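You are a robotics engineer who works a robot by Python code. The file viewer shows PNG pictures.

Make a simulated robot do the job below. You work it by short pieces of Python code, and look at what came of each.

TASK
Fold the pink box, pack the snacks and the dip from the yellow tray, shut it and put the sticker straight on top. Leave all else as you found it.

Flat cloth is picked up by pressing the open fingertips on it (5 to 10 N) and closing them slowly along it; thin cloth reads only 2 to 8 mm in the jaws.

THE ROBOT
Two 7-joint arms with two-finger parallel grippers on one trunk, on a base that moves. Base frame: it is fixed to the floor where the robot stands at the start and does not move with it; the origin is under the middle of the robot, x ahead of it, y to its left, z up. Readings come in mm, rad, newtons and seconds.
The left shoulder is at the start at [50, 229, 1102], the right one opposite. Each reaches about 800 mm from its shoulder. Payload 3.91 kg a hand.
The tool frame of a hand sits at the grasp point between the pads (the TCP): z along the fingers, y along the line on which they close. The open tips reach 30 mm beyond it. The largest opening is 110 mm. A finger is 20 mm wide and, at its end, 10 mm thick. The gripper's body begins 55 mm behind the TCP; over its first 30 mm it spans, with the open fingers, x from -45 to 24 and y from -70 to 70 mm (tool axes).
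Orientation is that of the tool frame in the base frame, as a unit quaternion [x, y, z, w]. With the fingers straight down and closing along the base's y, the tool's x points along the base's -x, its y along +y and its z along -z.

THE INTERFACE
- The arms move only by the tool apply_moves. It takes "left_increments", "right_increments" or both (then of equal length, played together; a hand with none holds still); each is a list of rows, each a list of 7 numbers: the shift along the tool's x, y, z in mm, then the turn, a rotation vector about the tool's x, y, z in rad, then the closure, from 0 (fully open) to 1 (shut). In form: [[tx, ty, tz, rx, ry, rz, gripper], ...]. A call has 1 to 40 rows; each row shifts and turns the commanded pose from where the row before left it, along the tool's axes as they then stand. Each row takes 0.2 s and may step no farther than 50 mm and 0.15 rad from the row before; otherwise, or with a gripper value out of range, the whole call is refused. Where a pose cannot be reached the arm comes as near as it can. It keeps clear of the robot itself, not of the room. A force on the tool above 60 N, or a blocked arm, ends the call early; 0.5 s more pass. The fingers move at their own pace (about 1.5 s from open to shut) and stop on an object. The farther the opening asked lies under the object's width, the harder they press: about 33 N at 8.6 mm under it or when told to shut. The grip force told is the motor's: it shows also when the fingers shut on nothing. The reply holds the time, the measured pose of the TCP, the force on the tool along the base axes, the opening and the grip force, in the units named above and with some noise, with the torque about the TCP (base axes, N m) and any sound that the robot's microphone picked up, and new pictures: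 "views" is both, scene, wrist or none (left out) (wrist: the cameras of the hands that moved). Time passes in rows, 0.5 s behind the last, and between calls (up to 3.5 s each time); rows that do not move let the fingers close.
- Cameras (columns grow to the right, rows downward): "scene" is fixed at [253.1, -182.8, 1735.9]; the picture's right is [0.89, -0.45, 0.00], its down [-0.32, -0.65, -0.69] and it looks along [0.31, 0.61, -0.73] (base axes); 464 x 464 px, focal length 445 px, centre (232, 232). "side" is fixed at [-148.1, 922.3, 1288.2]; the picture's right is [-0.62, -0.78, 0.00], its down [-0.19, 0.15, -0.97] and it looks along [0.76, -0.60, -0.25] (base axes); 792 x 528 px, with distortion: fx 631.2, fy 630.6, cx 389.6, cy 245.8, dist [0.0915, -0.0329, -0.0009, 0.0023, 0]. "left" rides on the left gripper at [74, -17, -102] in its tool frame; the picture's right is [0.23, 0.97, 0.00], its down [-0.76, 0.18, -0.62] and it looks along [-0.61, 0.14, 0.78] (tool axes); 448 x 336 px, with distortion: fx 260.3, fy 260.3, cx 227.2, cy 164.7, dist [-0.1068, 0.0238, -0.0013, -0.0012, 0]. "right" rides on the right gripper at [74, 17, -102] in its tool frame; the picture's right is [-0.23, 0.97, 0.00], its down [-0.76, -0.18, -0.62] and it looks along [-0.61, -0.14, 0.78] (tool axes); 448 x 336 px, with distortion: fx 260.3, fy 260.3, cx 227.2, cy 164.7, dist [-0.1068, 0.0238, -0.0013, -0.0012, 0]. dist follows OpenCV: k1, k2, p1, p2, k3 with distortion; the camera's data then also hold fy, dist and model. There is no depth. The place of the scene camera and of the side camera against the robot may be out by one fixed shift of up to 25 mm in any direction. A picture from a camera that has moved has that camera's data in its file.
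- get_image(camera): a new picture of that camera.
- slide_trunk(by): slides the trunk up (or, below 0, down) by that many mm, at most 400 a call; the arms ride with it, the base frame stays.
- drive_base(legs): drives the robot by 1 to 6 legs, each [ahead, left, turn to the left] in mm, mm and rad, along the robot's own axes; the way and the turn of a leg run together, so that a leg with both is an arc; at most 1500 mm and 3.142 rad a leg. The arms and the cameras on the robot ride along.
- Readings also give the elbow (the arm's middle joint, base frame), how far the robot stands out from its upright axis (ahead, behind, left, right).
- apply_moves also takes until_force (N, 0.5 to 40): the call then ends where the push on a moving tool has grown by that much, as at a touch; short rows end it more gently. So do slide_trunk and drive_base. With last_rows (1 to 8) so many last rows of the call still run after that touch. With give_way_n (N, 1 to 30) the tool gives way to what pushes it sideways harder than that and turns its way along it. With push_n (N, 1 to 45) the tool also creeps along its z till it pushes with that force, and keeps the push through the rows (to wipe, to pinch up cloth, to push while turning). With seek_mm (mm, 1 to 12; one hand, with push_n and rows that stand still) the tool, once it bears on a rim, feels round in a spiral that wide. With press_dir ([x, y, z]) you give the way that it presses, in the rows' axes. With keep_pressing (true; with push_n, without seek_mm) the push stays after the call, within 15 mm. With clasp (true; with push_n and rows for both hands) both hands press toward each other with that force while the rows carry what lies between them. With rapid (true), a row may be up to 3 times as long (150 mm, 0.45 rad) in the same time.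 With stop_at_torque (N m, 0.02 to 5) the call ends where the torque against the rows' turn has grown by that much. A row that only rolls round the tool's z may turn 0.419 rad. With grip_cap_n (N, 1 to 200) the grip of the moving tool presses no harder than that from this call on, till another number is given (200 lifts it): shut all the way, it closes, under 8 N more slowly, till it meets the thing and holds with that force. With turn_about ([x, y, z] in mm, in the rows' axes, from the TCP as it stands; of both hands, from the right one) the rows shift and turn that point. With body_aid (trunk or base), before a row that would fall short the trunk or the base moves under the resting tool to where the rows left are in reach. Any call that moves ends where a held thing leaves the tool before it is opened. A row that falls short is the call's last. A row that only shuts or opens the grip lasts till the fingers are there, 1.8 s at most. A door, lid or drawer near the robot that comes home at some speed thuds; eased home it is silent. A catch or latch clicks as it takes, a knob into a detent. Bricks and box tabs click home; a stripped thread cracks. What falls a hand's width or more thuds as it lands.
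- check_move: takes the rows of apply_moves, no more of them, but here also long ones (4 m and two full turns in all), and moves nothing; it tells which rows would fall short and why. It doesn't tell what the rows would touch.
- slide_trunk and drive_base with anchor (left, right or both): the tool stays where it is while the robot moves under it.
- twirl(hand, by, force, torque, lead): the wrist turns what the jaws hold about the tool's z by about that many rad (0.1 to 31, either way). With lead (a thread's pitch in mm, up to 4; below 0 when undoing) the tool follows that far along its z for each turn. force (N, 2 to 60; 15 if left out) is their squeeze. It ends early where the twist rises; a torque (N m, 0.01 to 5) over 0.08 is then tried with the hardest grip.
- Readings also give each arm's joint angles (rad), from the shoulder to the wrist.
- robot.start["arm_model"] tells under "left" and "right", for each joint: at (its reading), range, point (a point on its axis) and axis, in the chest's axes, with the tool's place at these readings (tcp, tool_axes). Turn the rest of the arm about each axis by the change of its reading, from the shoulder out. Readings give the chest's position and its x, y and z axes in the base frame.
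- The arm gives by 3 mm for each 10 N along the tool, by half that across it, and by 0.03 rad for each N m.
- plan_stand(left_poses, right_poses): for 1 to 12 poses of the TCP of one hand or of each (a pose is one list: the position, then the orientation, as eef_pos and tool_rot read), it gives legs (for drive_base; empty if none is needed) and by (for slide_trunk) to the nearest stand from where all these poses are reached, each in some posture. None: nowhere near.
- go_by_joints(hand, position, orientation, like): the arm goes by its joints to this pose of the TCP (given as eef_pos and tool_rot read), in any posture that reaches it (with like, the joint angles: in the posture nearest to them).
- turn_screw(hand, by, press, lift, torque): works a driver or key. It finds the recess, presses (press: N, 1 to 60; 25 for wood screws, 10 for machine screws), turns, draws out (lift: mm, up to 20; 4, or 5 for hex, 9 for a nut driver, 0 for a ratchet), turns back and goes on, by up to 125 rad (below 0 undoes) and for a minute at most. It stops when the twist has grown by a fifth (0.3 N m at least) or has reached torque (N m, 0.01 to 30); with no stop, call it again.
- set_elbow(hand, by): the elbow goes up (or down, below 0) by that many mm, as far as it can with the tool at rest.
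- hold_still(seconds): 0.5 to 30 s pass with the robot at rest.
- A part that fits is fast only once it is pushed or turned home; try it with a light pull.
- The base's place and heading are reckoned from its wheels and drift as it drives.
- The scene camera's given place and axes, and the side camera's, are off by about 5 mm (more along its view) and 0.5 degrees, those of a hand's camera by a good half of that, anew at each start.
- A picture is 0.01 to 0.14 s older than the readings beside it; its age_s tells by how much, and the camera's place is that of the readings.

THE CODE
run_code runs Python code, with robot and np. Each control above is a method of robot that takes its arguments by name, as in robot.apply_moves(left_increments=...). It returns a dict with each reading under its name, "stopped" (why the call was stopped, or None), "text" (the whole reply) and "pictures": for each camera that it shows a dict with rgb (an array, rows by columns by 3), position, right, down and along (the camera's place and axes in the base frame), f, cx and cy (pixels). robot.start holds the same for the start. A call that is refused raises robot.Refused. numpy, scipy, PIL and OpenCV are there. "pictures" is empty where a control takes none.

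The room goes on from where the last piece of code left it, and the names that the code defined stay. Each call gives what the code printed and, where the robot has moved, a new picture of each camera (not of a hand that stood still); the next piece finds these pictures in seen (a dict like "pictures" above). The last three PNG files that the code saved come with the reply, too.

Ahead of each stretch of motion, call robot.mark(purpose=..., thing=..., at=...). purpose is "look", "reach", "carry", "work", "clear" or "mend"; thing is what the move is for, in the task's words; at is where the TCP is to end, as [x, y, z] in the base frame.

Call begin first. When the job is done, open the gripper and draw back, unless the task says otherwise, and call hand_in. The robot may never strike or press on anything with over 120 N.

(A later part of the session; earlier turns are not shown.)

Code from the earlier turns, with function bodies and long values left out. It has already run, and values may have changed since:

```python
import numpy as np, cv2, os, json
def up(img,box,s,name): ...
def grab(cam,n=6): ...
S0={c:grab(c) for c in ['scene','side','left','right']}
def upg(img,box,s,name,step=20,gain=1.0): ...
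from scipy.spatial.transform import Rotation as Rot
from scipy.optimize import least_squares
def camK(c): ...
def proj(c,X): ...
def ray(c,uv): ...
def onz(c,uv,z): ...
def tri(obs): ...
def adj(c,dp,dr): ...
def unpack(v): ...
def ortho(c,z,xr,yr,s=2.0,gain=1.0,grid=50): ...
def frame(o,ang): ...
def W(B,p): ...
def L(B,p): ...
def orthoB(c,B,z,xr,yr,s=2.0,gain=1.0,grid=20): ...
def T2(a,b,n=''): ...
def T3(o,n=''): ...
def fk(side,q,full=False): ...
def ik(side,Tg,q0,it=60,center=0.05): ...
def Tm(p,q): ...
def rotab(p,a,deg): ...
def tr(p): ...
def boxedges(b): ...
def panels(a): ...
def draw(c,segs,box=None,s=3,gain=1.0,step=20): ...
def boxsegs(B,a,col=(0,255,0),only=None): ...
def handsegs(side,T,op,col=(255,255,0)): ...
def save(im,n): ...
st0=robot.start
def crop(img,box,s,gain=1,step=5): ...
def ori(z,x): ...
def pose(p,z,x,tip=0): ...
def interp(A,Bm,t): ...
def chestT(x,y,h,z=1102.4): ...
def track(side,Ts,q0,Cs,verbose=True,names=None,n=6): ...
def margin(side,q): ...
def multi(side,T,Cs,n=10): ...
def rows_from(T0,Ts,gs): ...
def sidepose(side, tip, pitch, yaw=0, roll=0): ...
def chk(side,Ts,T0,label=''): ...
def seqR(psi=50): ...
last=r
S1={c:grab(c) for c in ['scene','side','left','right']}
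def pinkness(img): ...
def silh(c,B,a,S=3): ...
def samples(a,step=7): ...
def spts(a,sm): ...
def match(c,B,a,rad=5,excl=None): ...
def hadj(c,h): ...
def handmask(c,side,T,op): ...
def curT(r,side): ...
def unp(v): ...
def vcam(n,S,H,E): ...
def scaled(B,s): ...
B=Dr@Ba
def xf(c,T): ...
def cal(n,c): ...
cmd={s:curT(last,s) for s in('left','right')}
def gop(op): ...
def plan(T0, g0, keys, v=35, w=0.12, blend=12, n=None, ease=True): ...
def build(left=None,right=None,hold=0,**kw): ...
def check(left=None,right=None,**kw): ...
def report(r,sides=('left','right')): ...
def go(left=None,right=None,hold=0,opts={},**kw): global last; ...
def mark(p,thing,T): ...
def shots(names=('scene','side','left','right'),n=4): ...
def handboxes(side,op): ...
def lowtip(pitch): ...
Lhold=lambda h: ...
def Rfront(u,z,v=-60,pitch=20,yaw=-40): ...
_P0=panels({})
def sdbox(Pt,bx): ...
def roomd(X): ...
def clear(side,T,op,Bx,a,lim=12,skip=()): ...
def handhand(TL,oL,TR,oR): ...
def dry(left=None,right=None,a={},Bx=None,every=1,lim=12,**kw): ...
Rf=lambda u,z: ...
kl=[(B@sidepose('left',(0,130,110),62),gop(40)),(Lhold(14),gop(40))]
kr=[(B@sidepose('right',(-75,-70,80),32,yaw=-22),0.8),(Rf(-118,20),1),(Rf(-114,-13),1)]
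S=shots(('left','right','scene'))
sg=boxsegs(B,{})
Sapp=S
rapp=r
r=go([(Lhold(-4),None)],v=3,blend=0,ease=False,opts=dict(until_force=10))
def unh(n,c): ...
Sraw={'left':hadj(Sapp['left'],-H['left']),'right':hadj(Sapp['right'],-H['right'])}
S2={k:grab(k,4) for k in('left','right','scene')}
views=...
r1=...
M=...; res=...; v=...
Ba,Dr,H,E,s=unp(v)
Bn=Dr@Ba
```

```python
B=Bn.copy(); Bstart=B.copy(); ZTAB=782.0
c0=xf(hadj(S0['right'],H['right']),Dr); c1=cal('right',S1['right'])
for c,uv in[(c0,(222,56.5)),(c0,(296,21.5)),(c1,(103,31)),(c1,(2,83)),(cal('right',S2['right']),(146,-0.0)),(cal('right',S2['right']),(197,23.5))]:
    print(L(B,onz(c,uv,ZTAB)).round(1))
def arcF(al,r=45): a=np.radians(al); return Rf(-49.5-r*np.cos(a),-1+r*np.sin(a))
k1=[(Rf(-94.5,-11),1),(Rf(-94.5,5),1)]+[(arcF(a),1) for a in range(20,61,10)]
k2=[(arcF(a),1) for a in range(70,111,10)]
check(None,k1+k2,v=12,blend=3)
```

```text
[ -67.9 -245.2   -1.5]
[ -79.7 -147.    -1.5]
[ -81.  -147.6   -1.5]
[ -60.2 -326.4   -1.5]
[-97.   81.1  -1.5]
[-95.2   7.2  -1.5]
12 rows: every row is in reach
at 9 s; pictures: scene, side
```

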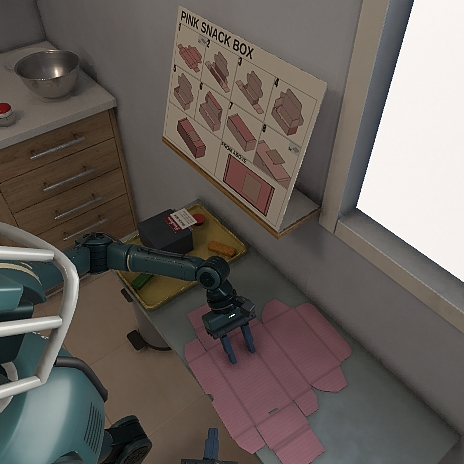

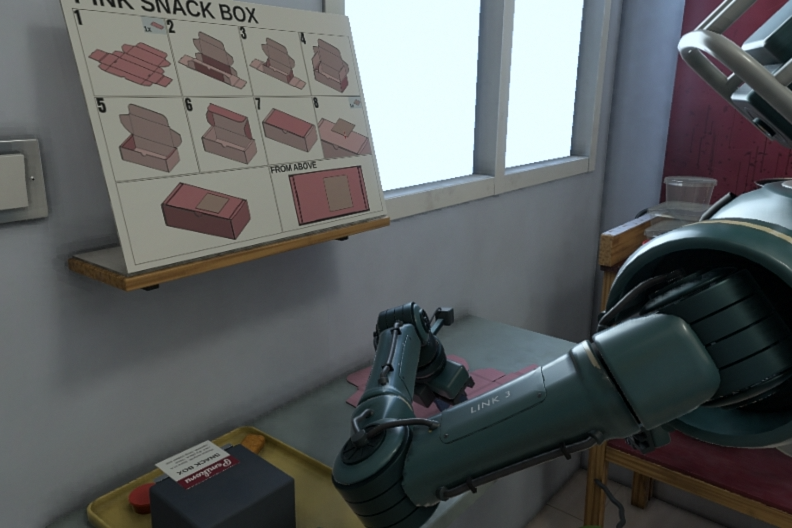

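```python
k1=[(Rf(-93.5,-11),1),(Rf(-93.5,5),1)]+[(arcF(a,44),1) for a in range(20,61,10)]
mark('work','pink box front wall',arcF(60,44))
Lp=tr([0,0,-2])@cmd['left']
r=go([(Lp,None)],k1,v=10,blend=3,hold=4)
S=shots(('left','right','scene'))
sg=boxsegs(B,{'F':60})
save(draw(S['right'],sg,(0,0,448,240),3),'b.png')
save(draw(S['scene'],sg,(160,270,370,464),5,1.6),'a.png')
```

```text
left tip(box) [16.  41.6  7.1] err [3.6 1.8 8.4] [-0.009 -0.009  0.005] F(box) [ 4.9  1.8 11.7] M [-0.06, 0.02, 0.04] open 39.8 grip 0.2 q [ 0.88  0.58 -1.04  1.66  1.41 -1.22  2.42]
right tip(box) [-81.6 -58.5  27.3] err [-0.6 -0.9 -0.1] [-0.007  0.006  0.001] F(box) [-3.5 -4.2 -3.2] M [-0.07, 0.08, -0.01] open 0.1 grip 26.2 q [ 0.02  0.95 -0.72  2.27 -2.46  0.34 -0.01]
t 12.0 stopped: None ["left joints allow a turn about the tool's z of: [5.411, -0.524]", "right joints allow a turn about the tool's z of: [4.014, -3.491]"]
at 12 s; pictures: scene, right, side, b.png, a.png
```

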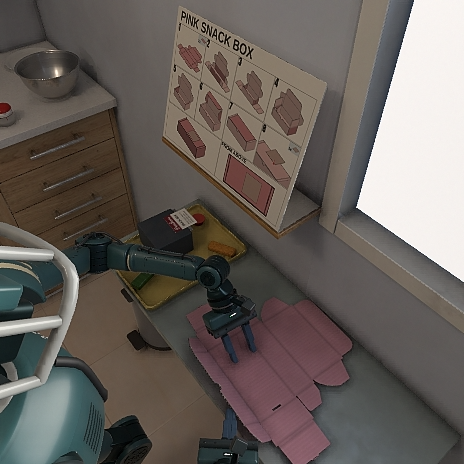

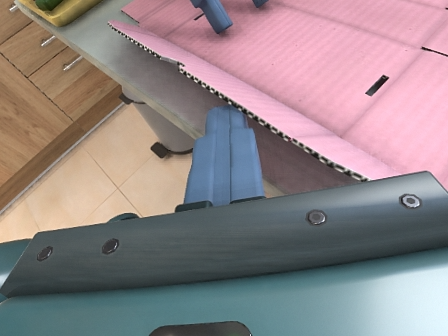

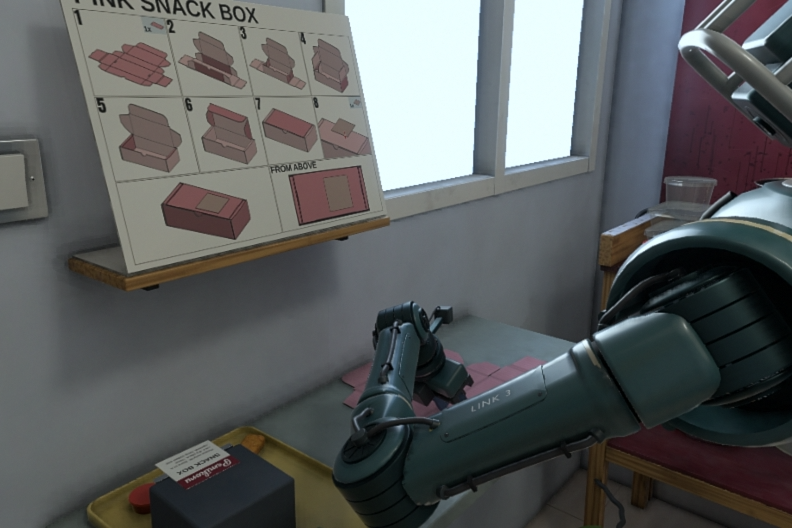

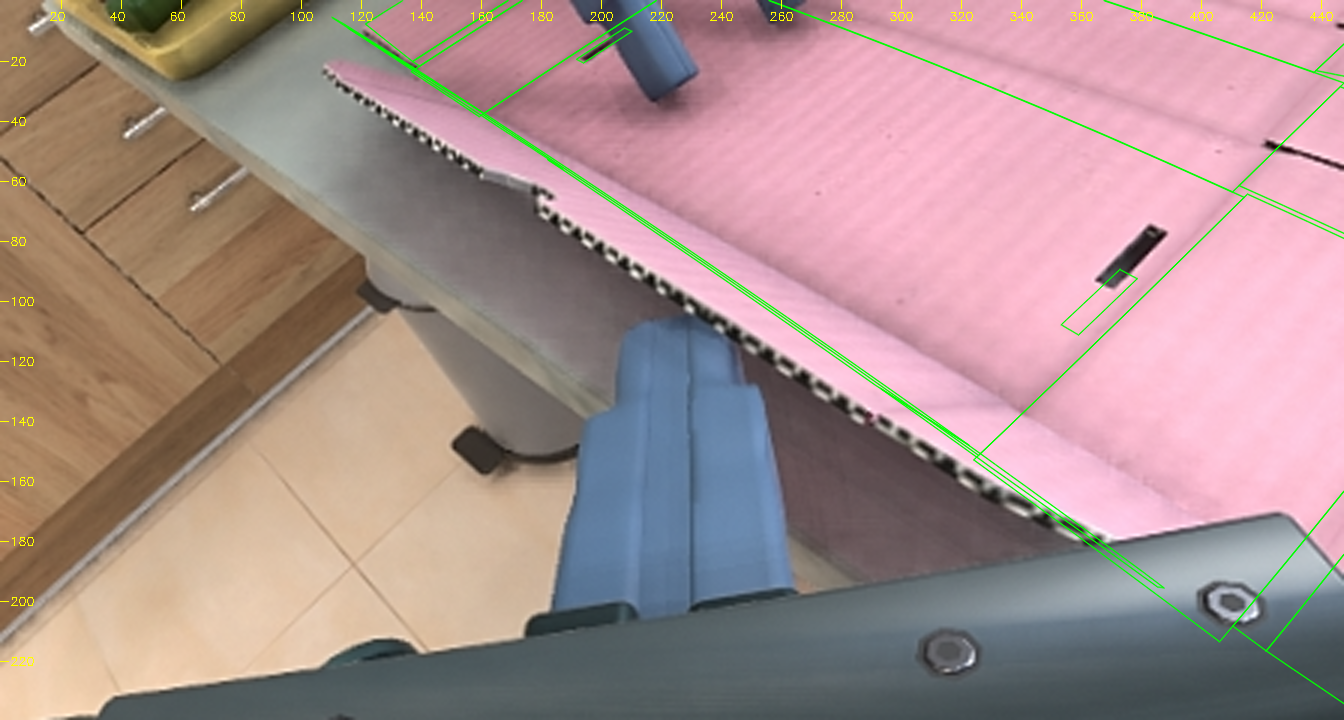

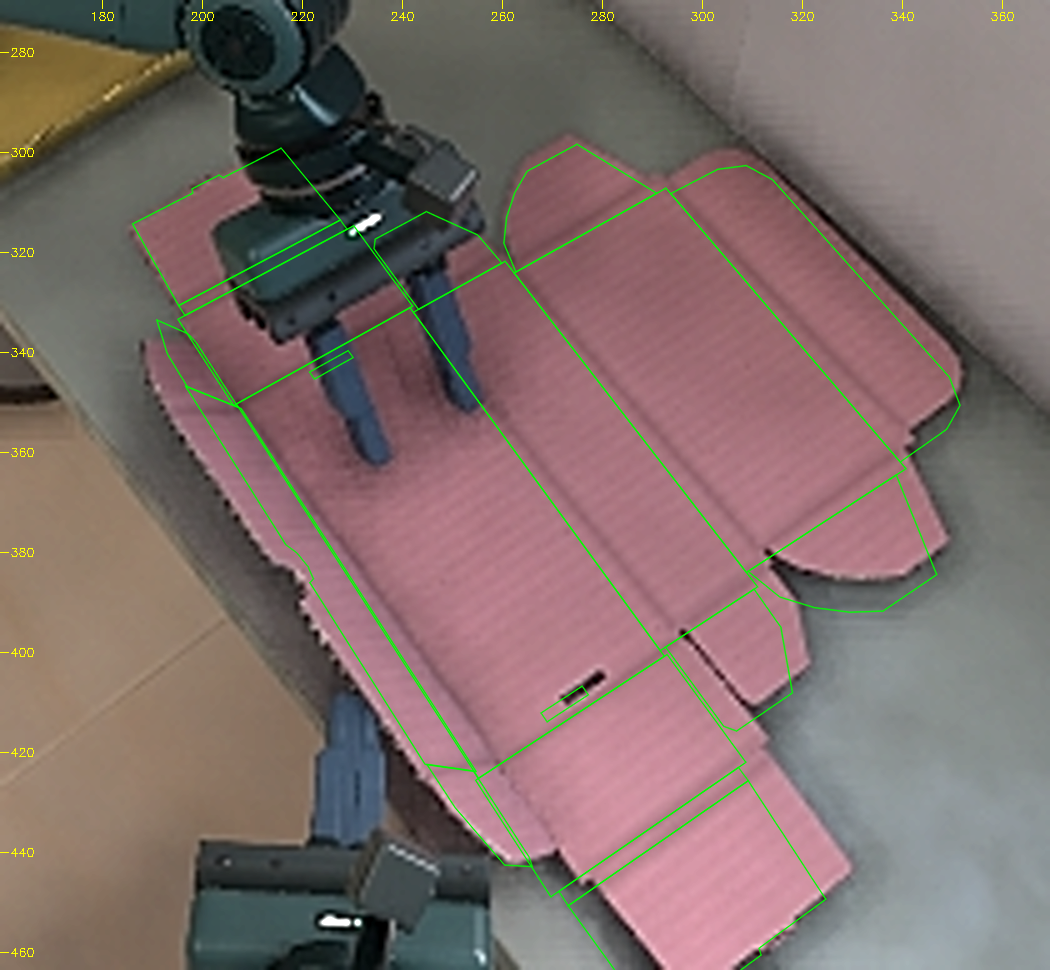

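```python
def fit(S,Bx,a,free,dof=(0,1,5),rads=(10,8,5,3,3),pts=(),st=None,prior=30,verbose=True):
    # dof: indices of (u,v,z,rx,ry,rz) that are free; pts: (cam, panel, vertex index or flat (u,v), pixel)
    st=st or last; a=dict(a); x=np.zeros(len(dof)+len(free)); a0=[a.get(k,0.) for k in free]
    def un(x):
        d=np.zeros(6); d[list(dof)]=x[:len(dof)]; M=np.eye(4); M[:3,:3]=Rot.from_rotvec(np.radians(d[3:])).as_matrix(); M[:3,3]=d[:3]
        aa=dict(a); aa.update({k:a0[i]+x[len(dof)+i] for i,k in enumerate(free)}); return Bx@M,aa
    ex={n:np.maximum(*[handmask(c,s_,curT(st,s_),st[s_+'_opening']) for s_ in('left','right')]) for n,c in S.items()} if rads[0] else {}
    def pt(Pn,k,i):
        if isinstance(i,int): return Pn[k][i]
        A=np.c_[_P0[k][:,:2],np.ones(len(_P0[k]))]; return np.r_[i,1]@np.linalg.pinv(A)@Pn[k]
    for rad in rads:
        Bc,ac=un(x); M={}
        for n,c in S.items():
            if not rad: continue
            m=match(c,Bc,ac,rad*(2 if n in('left','right') and rad>3 else 1),ex[n])
            if m: M[n]=([y[0] for y in m],np.array([y[1] for y in m]),np.array([y[2] for y in m]))
        def rs(x,parts=False):
            Bc,ac=un(x); Pn=panels(ac); es={}
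            for n,(sm,uv,nn) in M.items():
                X=np.array([Pn[k][i]*(1-t)+Pn[k][(i+1)%len(Pn[k])]*t for k,i,t in sm])
                es[n]=((proj(S[n],W(Bc,X))-uv)*nn).sum(1)
            ep=[proj(S[n],W(Bc,pt(Pn,k,i)))[0]-uv for n,k,i,uv in pts]
            if parts: return es,ep
            return np.concatenate([np.sign(e)*np.sqrt(np.log1p((e/max(rad/4,0.8))**2)) for e in es.values()]+[e*1.5 for e in ep]+[x/prior])
        so=least_squares(rs,x,diff_step=None,x_scale=1.0); x=so.x
    Bc,ac=un(x); es,ep=rs(x,True); sd=np.sqrt(np.diag(np.linalg.inv(so.jac.T@so.jac)))
    if verbose:
        D=np.linalg.inv(Bstart)@Bc
        print('pose vs start',D[:3,3].round(1),np.degrees(Rot.from_matrix(D[:3,:3]).as_rotvec()).round(1),{k:(round(float(ac[k]),1),round(float(sd[len(dof)+i]),1)) for i,k in enumerate(free)},{n:(len(e),round(float(np.median(abs(e))),2)) for n,e in es.items()},[e.round(1).tolist() for e in ep])
    return Bc,ac
pts=[('right','slotR',0,(371,95.5)),('right','slotR',1,(388,77)),('right','slotL',0,(194,19)),('right','F',1,(290,138.5)),('right','F',2,(178,67)),('right','F',6,(160.5,56.5)),('right','eFL',3,(107.5,22)),('scene','wR',5,(348.7,377)),('scene','wL',5,(273.5,296.3))]
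Bc,ac=fit(S,B,{'F':45},['F','oL','B'],dof=range(6),rads=(0,),pts=pts)
Bc,ac=fit(S,Bc,ac,['F','oL','B','oR','Lid'],dof=range(6),rads=(3,3,2))
sg=boxsegs(Bc,ac)
save(draw(S['right'],sg,(0,0,448,240),3),'b.png')
save(draw(S['scene'],sg,(160,270,370,464),5,1.6),'a.png')
save(draw(S['left'],sg,(0,0,448,240),3),'c.png')
```

```text
pose vs start [ 2.3 -4.8  6. ] [-2.8  2.   2.2] {'F': (41.9, 2.1), 'oL': (0.0, 30.0), 'B': (7.3, 1.9)} {} [[-2.0, -1.1], [-0.7, -1.0], [1.3, 2.1], [2.3, 1.3], [-2.3, -0.4], [-1.0, 0.2], [2.0, -1.6], [1.5, 0.3], [-0.1, 0.0]]
pose vs start [ 5.6 -0.6  3.4] [-2.  -0.4  2.3] {'F': (44.8, 1.6), 'oL': (2.4, 0.5), 'B': (4.1, 5.0), 'oR': (-1.0, 1.9), 'Lid': (-5.8, 4.1)} {'left': (12, 0.25), 'right': (39, 0.16), 'scene': (133, 0.21)} []
at 12 s; pictures: b.png, a.png, c.png
```

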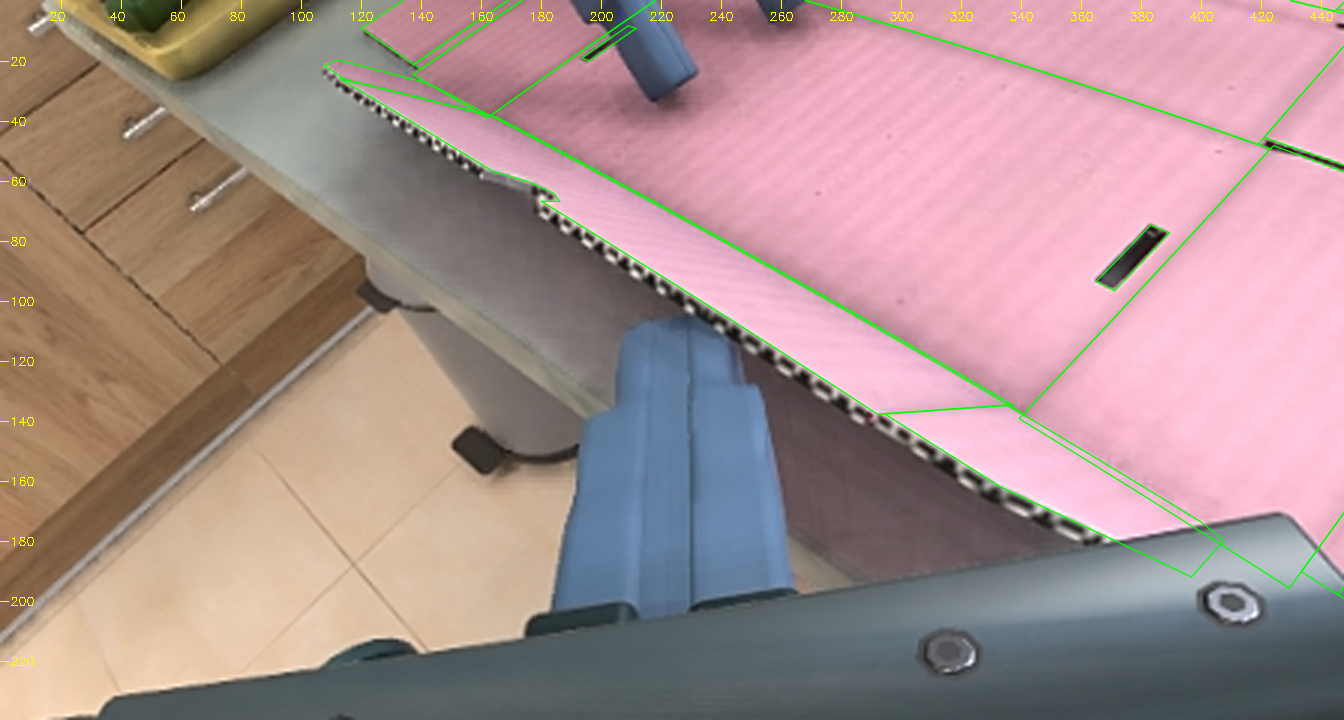

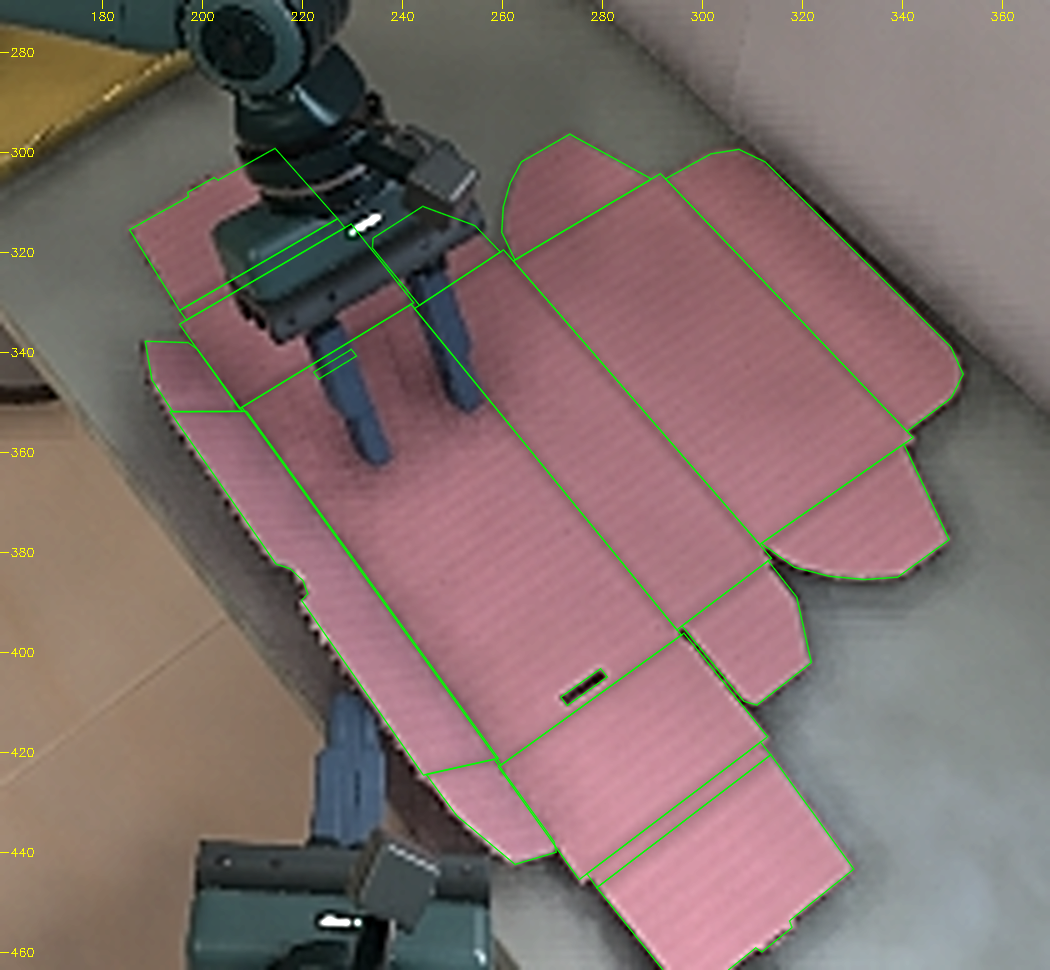

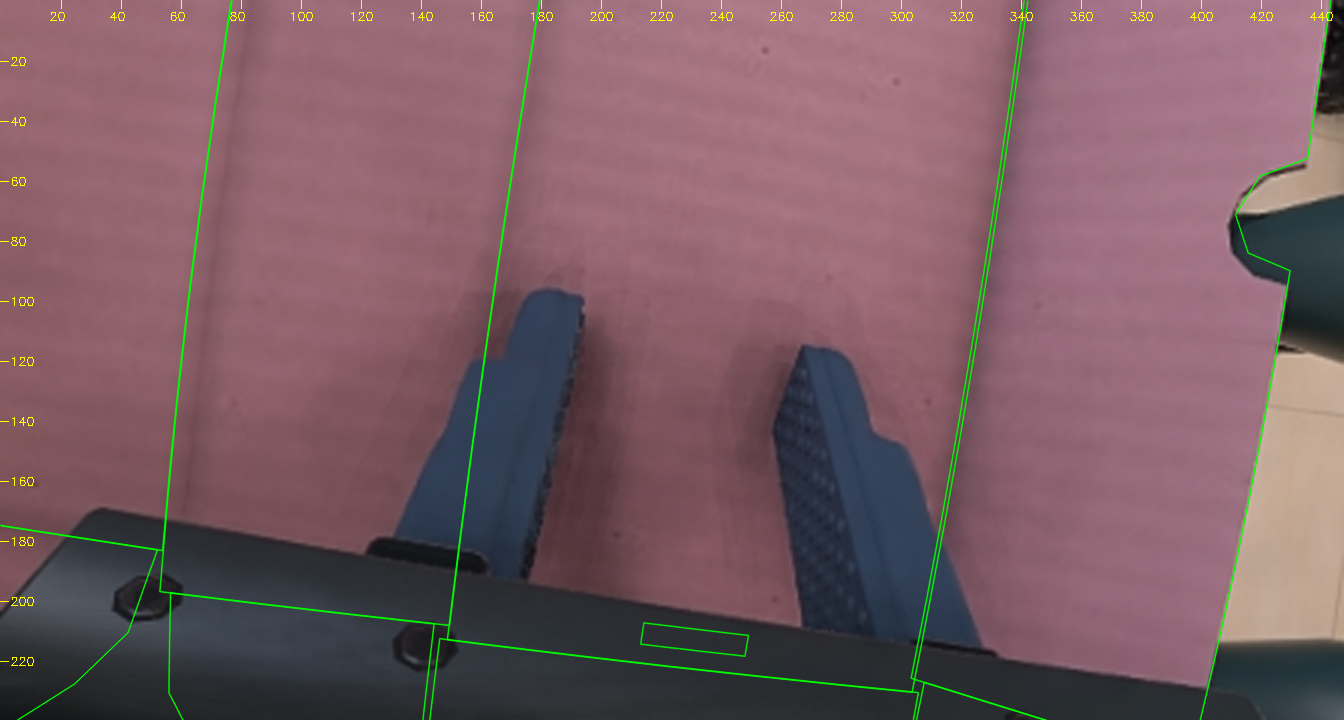

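```python
def flat(Bx):
    return frame([Bx[0,3],Bx[1,3],Bstart[2,3]],np.arctan2(Bx[1,0],Bx[0,0]))
B=flat(Bc)
def arcF(al,r=45,v=-60): a=np.radians(al); return Rfront(-49.5-r*np.cos(a),-1+r*np.sin(a),v,20,-37)
k2=[(arcF(a,48-4*(a-50)/62,-58+22*(a-50)/62),1) for a in (56,64,72,80,88,96,104,112)]
Lp=tr([0,0,-7])@cmd['left']
print(clear('right',k2[-1][0],0,B,{'F':112}),handhand(curT(last,'left'),40,k2[-1][0],0))
mark('work','pink box front wall',k2[-1][0])
r=go([(Lp,None)],None,v=3,blend=0)
r=go(None,k2,v=9,blend=3,hold=4); report(r,['left'])
S=shots(('left','right','scene'))
Bc,ac=fit(S,B,{'F':108},['F'],dof=range(6))
sg=boxsegs(Bc,ac)
save(draw(S['right'],sg,(0,0,448,240),3),'b.png')
save(draw(S['scene'],sg,(160,270,370,464),5,1.6),'a.png')
save(draw(S['left'],sg,(0,0,448,240),3),'c.png')
```

```text
[(-0.9, 'f+', 'F'), (4.8, 'f-', 'F'), (10.1, 'f+2', 'F')] 71.6
left tip(box) [12.1 41.4  5.1] err [ 3.7  1.7 13.3] [-0.015 -0.008 -0.   ] F(box) [ 1.8  3.8 22.6] M [-0.1, 0.21, -0.08] open 39.7 grip 0.1 q [ 0.88  0.58 -1.04  1.66  1.41 -1.22  2.41]
t 13.2 stopped: None ["left joints allow a turn about the tool's z of: [5.411, -0.524]"]
right tip(box) [-45.2 -34.6  34.3] err [-2.8 -1.7  3.7] [ 0.005 -0.003 -0.001] F(box) [-4.5 -5.6  2.4] M [-0.08, -0.01, -0.07] open 0.1 grip 25.3 q [ 0.22  0.84 -0.8   2.15 -2.35  0.39 -0.06]
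t 15.7 stopped: None ["right joints allow a turn about the tool's z of: [3.665, -3.491]"]
left tip(box) [12.2 41.3  4.8] err [ 3.7  1.6 12.9] [-0.015 -0.011  0.001] F(box) [ 2.8  4.1 20.9] M [-0.14, 0.22, -0.12] open 39.7 grip 0.1 q [ 0.88  0.57 -1.04  1.65  1.41 -1.22  2.4 ]
t 15.7 stopped: None ["right joints allow a turn about the tool's z of: [3.665, -3.491]"]
pose vs start [ 4.5 -0.1 -0.1] [ 0.6 -0.4  1.9] {'F': (113.5, 0.6)} {'left': (10, 0.24), 'right': (52, 0.27), 'scene': (130, 0.26)} []
at 16 s; pictures: scene, right, side, b.png, a.png, c.png
```

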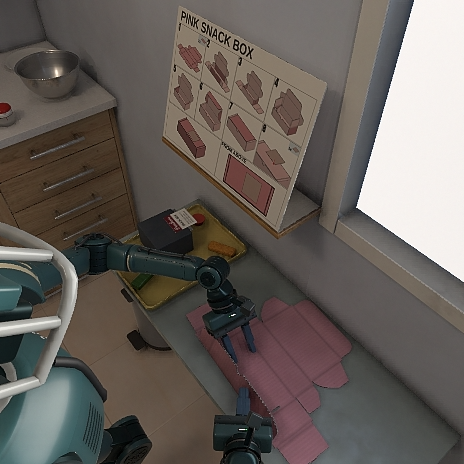

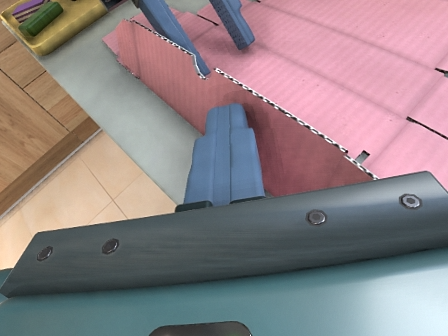

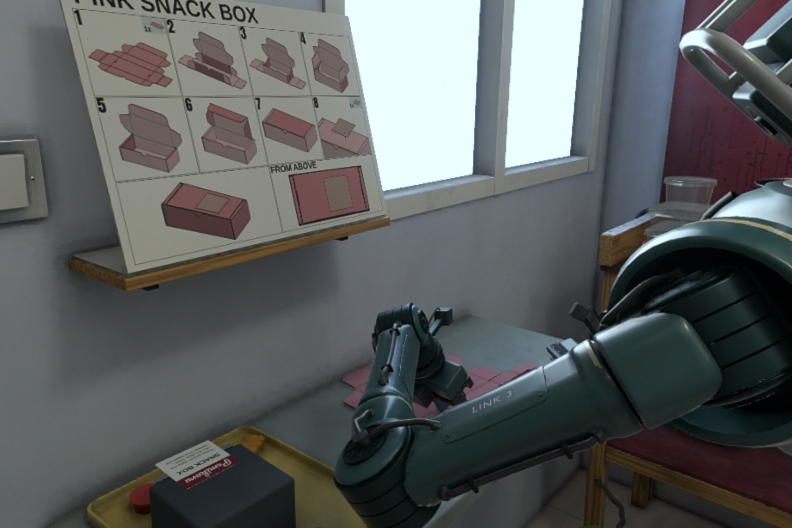

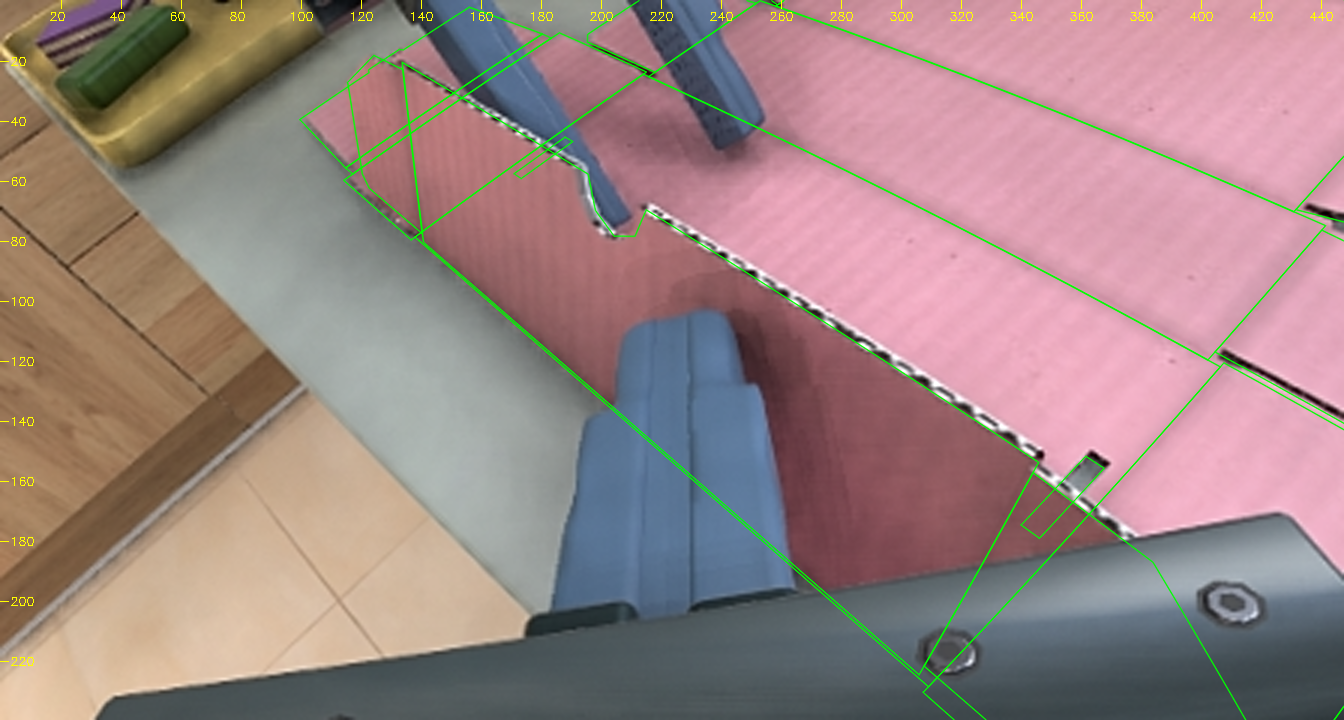

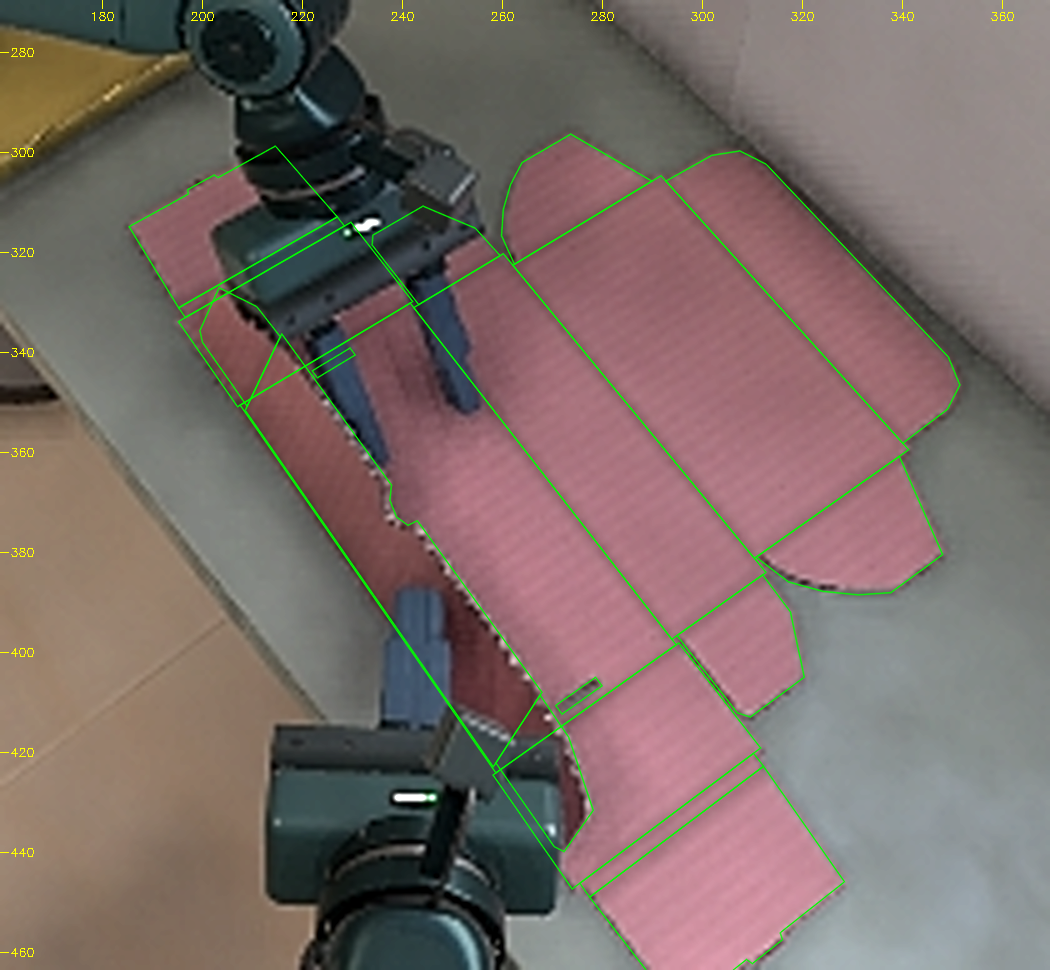

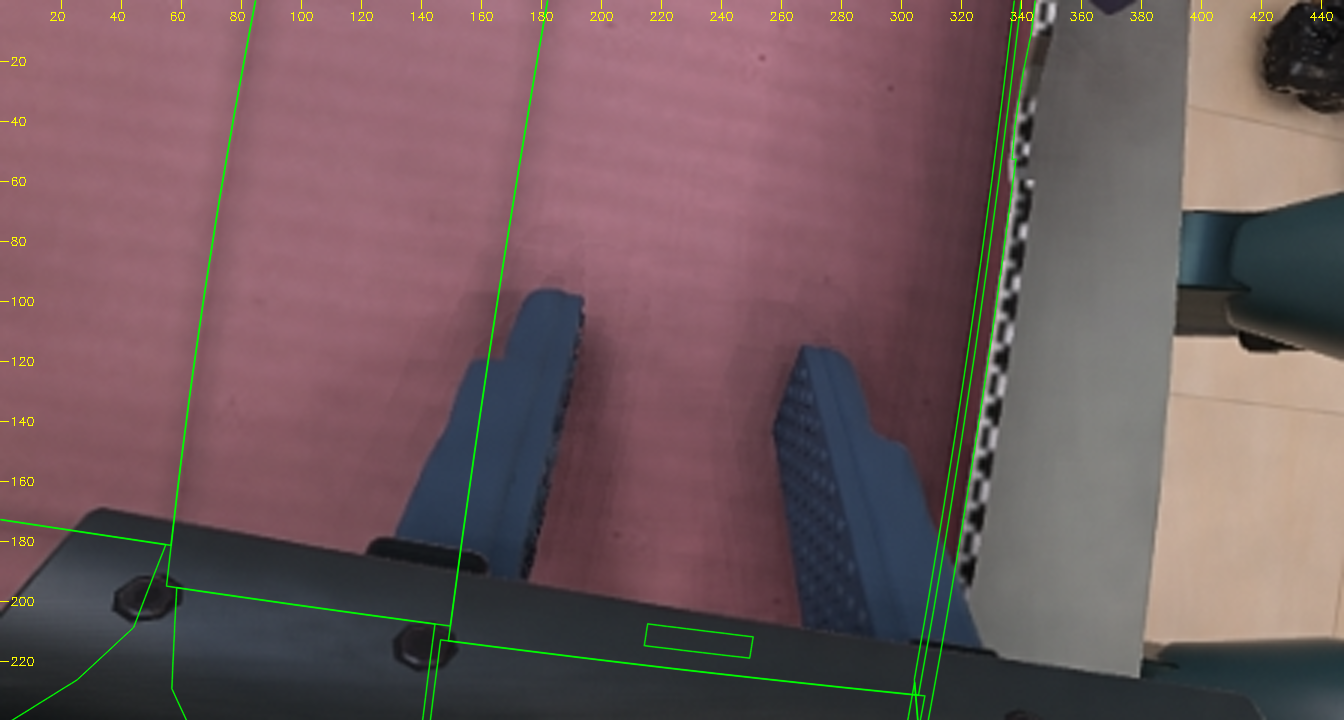

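```python
B=flat(Bc)
k=[(arcF(92,45,-42),1),(arcF(72,47,-50),1)]
mark('clear','pink box front wall',k[-1][0])
r=go(None,k,v=12,blend=3,hold=3); report(r,['left'])
S=shots(('left','right','scene'))
for f0 in (75,90,100):
    Bc,ac=fit(S,B,{'F':f0},['F'])
sg=boxsegs(Bc,ac)
save(draw(S['right'],sg,(0,0,448,240),3),'b.png')
save(draw(S['left'],sg,(0,0,448,240),3),'c.png')
```

```text
right tip(box) [-72.5 -47.3  37. ] err [0.9 0.1 2.7] [0.    0.    0.006] F(box) [-1.3  1.4  0.5] M [-0.01, -0.02, 0.05] open 0.1 grip 25.7 q [ 0.09  0.91 -0.74  2.25 -2.41  0.38 -0.03]
t 18.1 stopped: None ["right joints allow a turn about the tool's z of: [3.84, -3.491]"]
left tip(box) [12.9 40.9  4.6] err [ 3.7  1.6 12.8] [-0.015 -0.008 -0.   ] F(box) [ 2.8  3.6 20.9] M [-0.12, 0.19, -0.08] open 39.7 grip 0.1 q [ 0.88  0.57 -1.04  1.65  1.41 -1.22  2.41]
t 18.1 stopped: None ["right joints allow a turn about the tool's z of: [3.84, -3.491]"]
pose vs start [ 3.6 -0.2  0. ] [0.  0.  1.9] {'F': (75.6, 0.3)} {'left': (11, 0.54), 'right': (57, 0.7), 'scene': (181, 0.48)} []
pose vs start [ 3.7 -0.3  0. ] [0. 0. 2.] {'F': (75.6, 0.3)} {'left': (11, 0.54), 'right': (57, 0.53), 'scene': (181, 0.48)} []
pose vs start [ 3.9 -0.1  0. ] [0.  0.  1.9] {'F': (150.2, 11.2)} {'right': (52, 0.27), 'scene': (139, 0.26)} []
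at 18 s; pictures: scene, right, side, b.png, c.png
```

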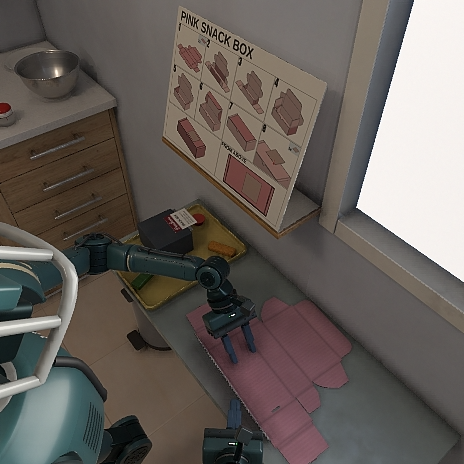

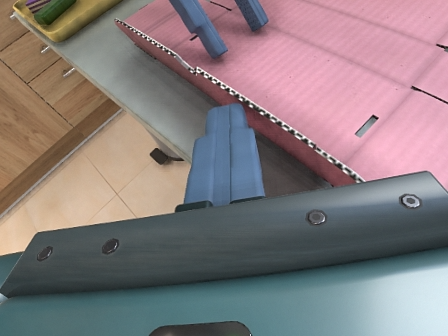

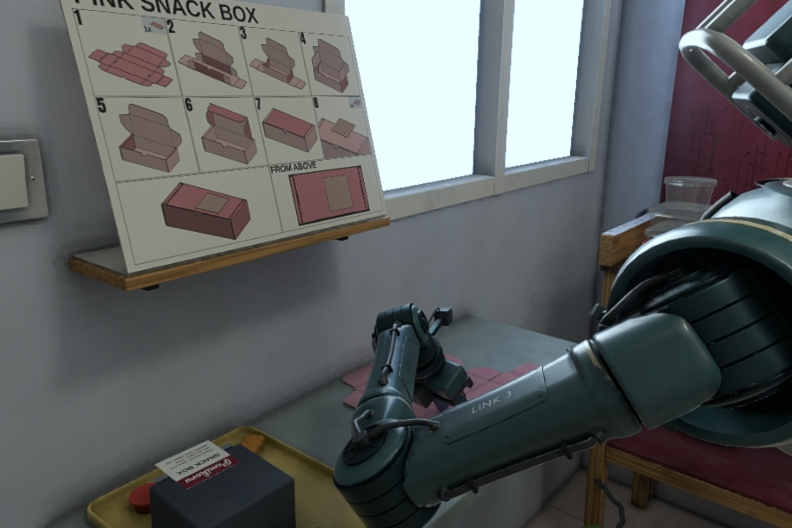

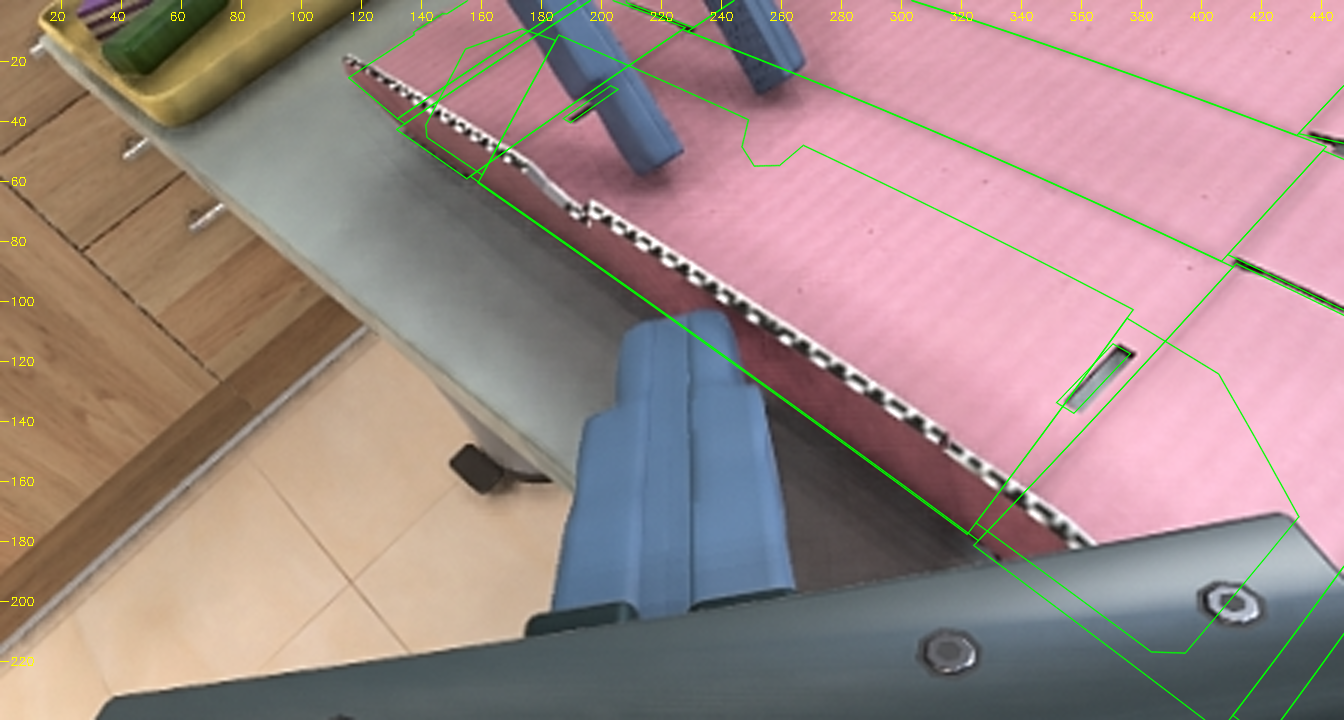

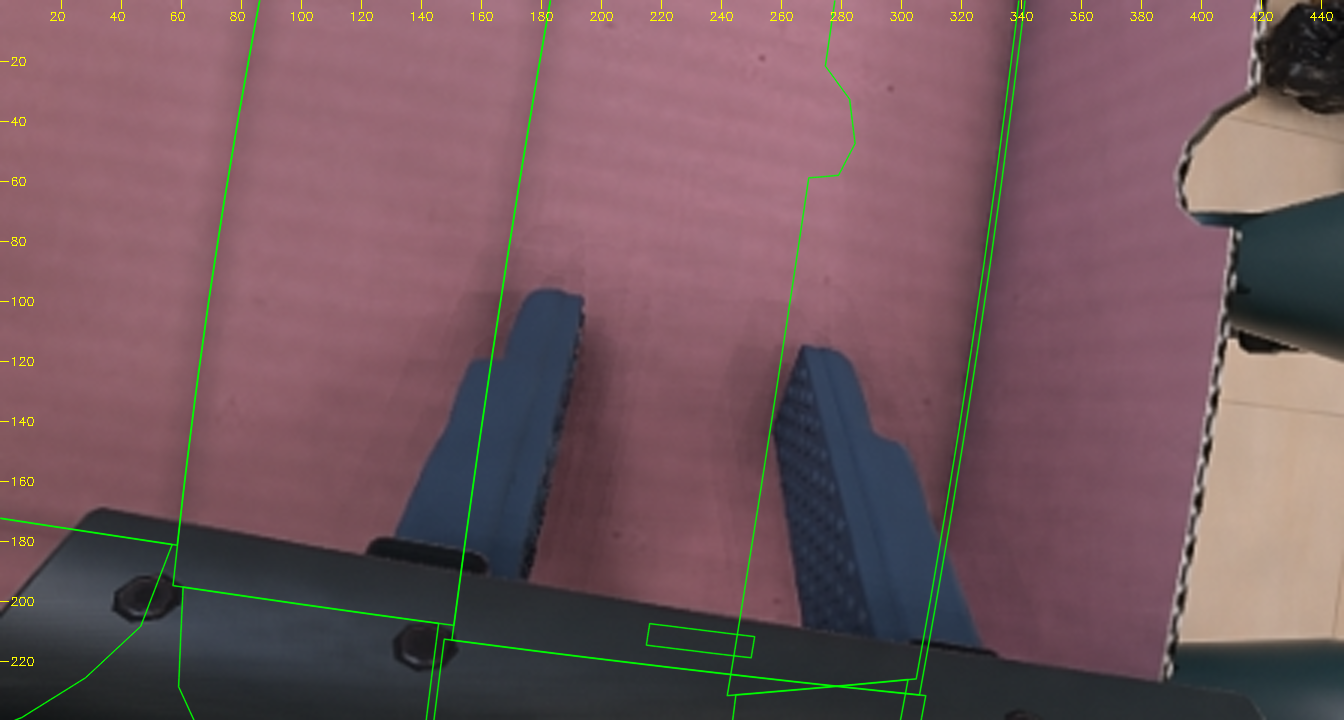

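```python
Bc,ac=fit(S,B,{'F':75},['F']); B=flat(Bc)
Lh=lambda u,h,v=40: B@sidepose('left',(u,v,lowtip(55)+h),55)
k=[(arcF(56,47,-45),1)]
mark('reach','pink box',Lh(42,0))
r=go([(Lh(14,6),None),(Lh(40,6),None),(Lh(42,-5),None),(Lh(42,-11),None)],[(arcF(56,47,-45),1),(arcF(55,47,-44),1)],v=10,blend=3,hold=3)
S=shots(('left','right','scene'))
for f0 in (60,70):
    Bc,ac=fit(S,B,{'F':f0},['F'])
sg=boxsegs(Bc,ac)
save(draw(S['right'],sg,(0,0,448,240),3),'b.png')
```

```text
pose vs start [ 3.6 -0.2  0. ] [0.  0.  1.9] {'F': (75.6, 0.3)} {'left': (11, 0.54), 'right': (57, 0.7), 'scene': (181, 0.48)} []
left tip(box) [42.6 42.7  5.3] err [ 0.2  3.1 10.3] [-0.013 -0.003 -0.   ] F(box) [-3.5  2.6 15.5] M [-0.1, 0.19, 0.01] open 40.5 grip 0.2 q [ 0.91  0.52 -1.02  1.53  1.42 -1.23  2.37]
right tip(box) [-85.7 -40.8  30. ] err [-0.1  0.5  2. ] [-0.002  0.     0.   ] F(box) [ 0.6 -0.5  0. ] M [-0.01, -0.02, 0.0] open 0.1 grip 25.3 q [ 0.02  0.88 -0.72  2.26 -2.48  0.39 -0.03]
t 20.6 stopped: None ["left joints allow a turn about the tool's z of: [5.236, -0.698]", "right joints allow a turn about the tool's z of: [3.665, -3.491]"]
pose vs start [11.2  1.5  0. ] [0.  0.  2.3] {'F': (56.9, 0.1)} {'left': (4, 1.11), 'right': (108, 0.26), 'scene': (136, 0.25)} []
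pose vs start [11.2  1.6  0. ] [0.  0.  2.3] {'F': (56.9, 0.1)} {'left': (4, 1.02), 'right': (107, 0.28), 'scene': (137, 0.25)} []
at 21 s; pictures: scene, right, left, side, b.png
```

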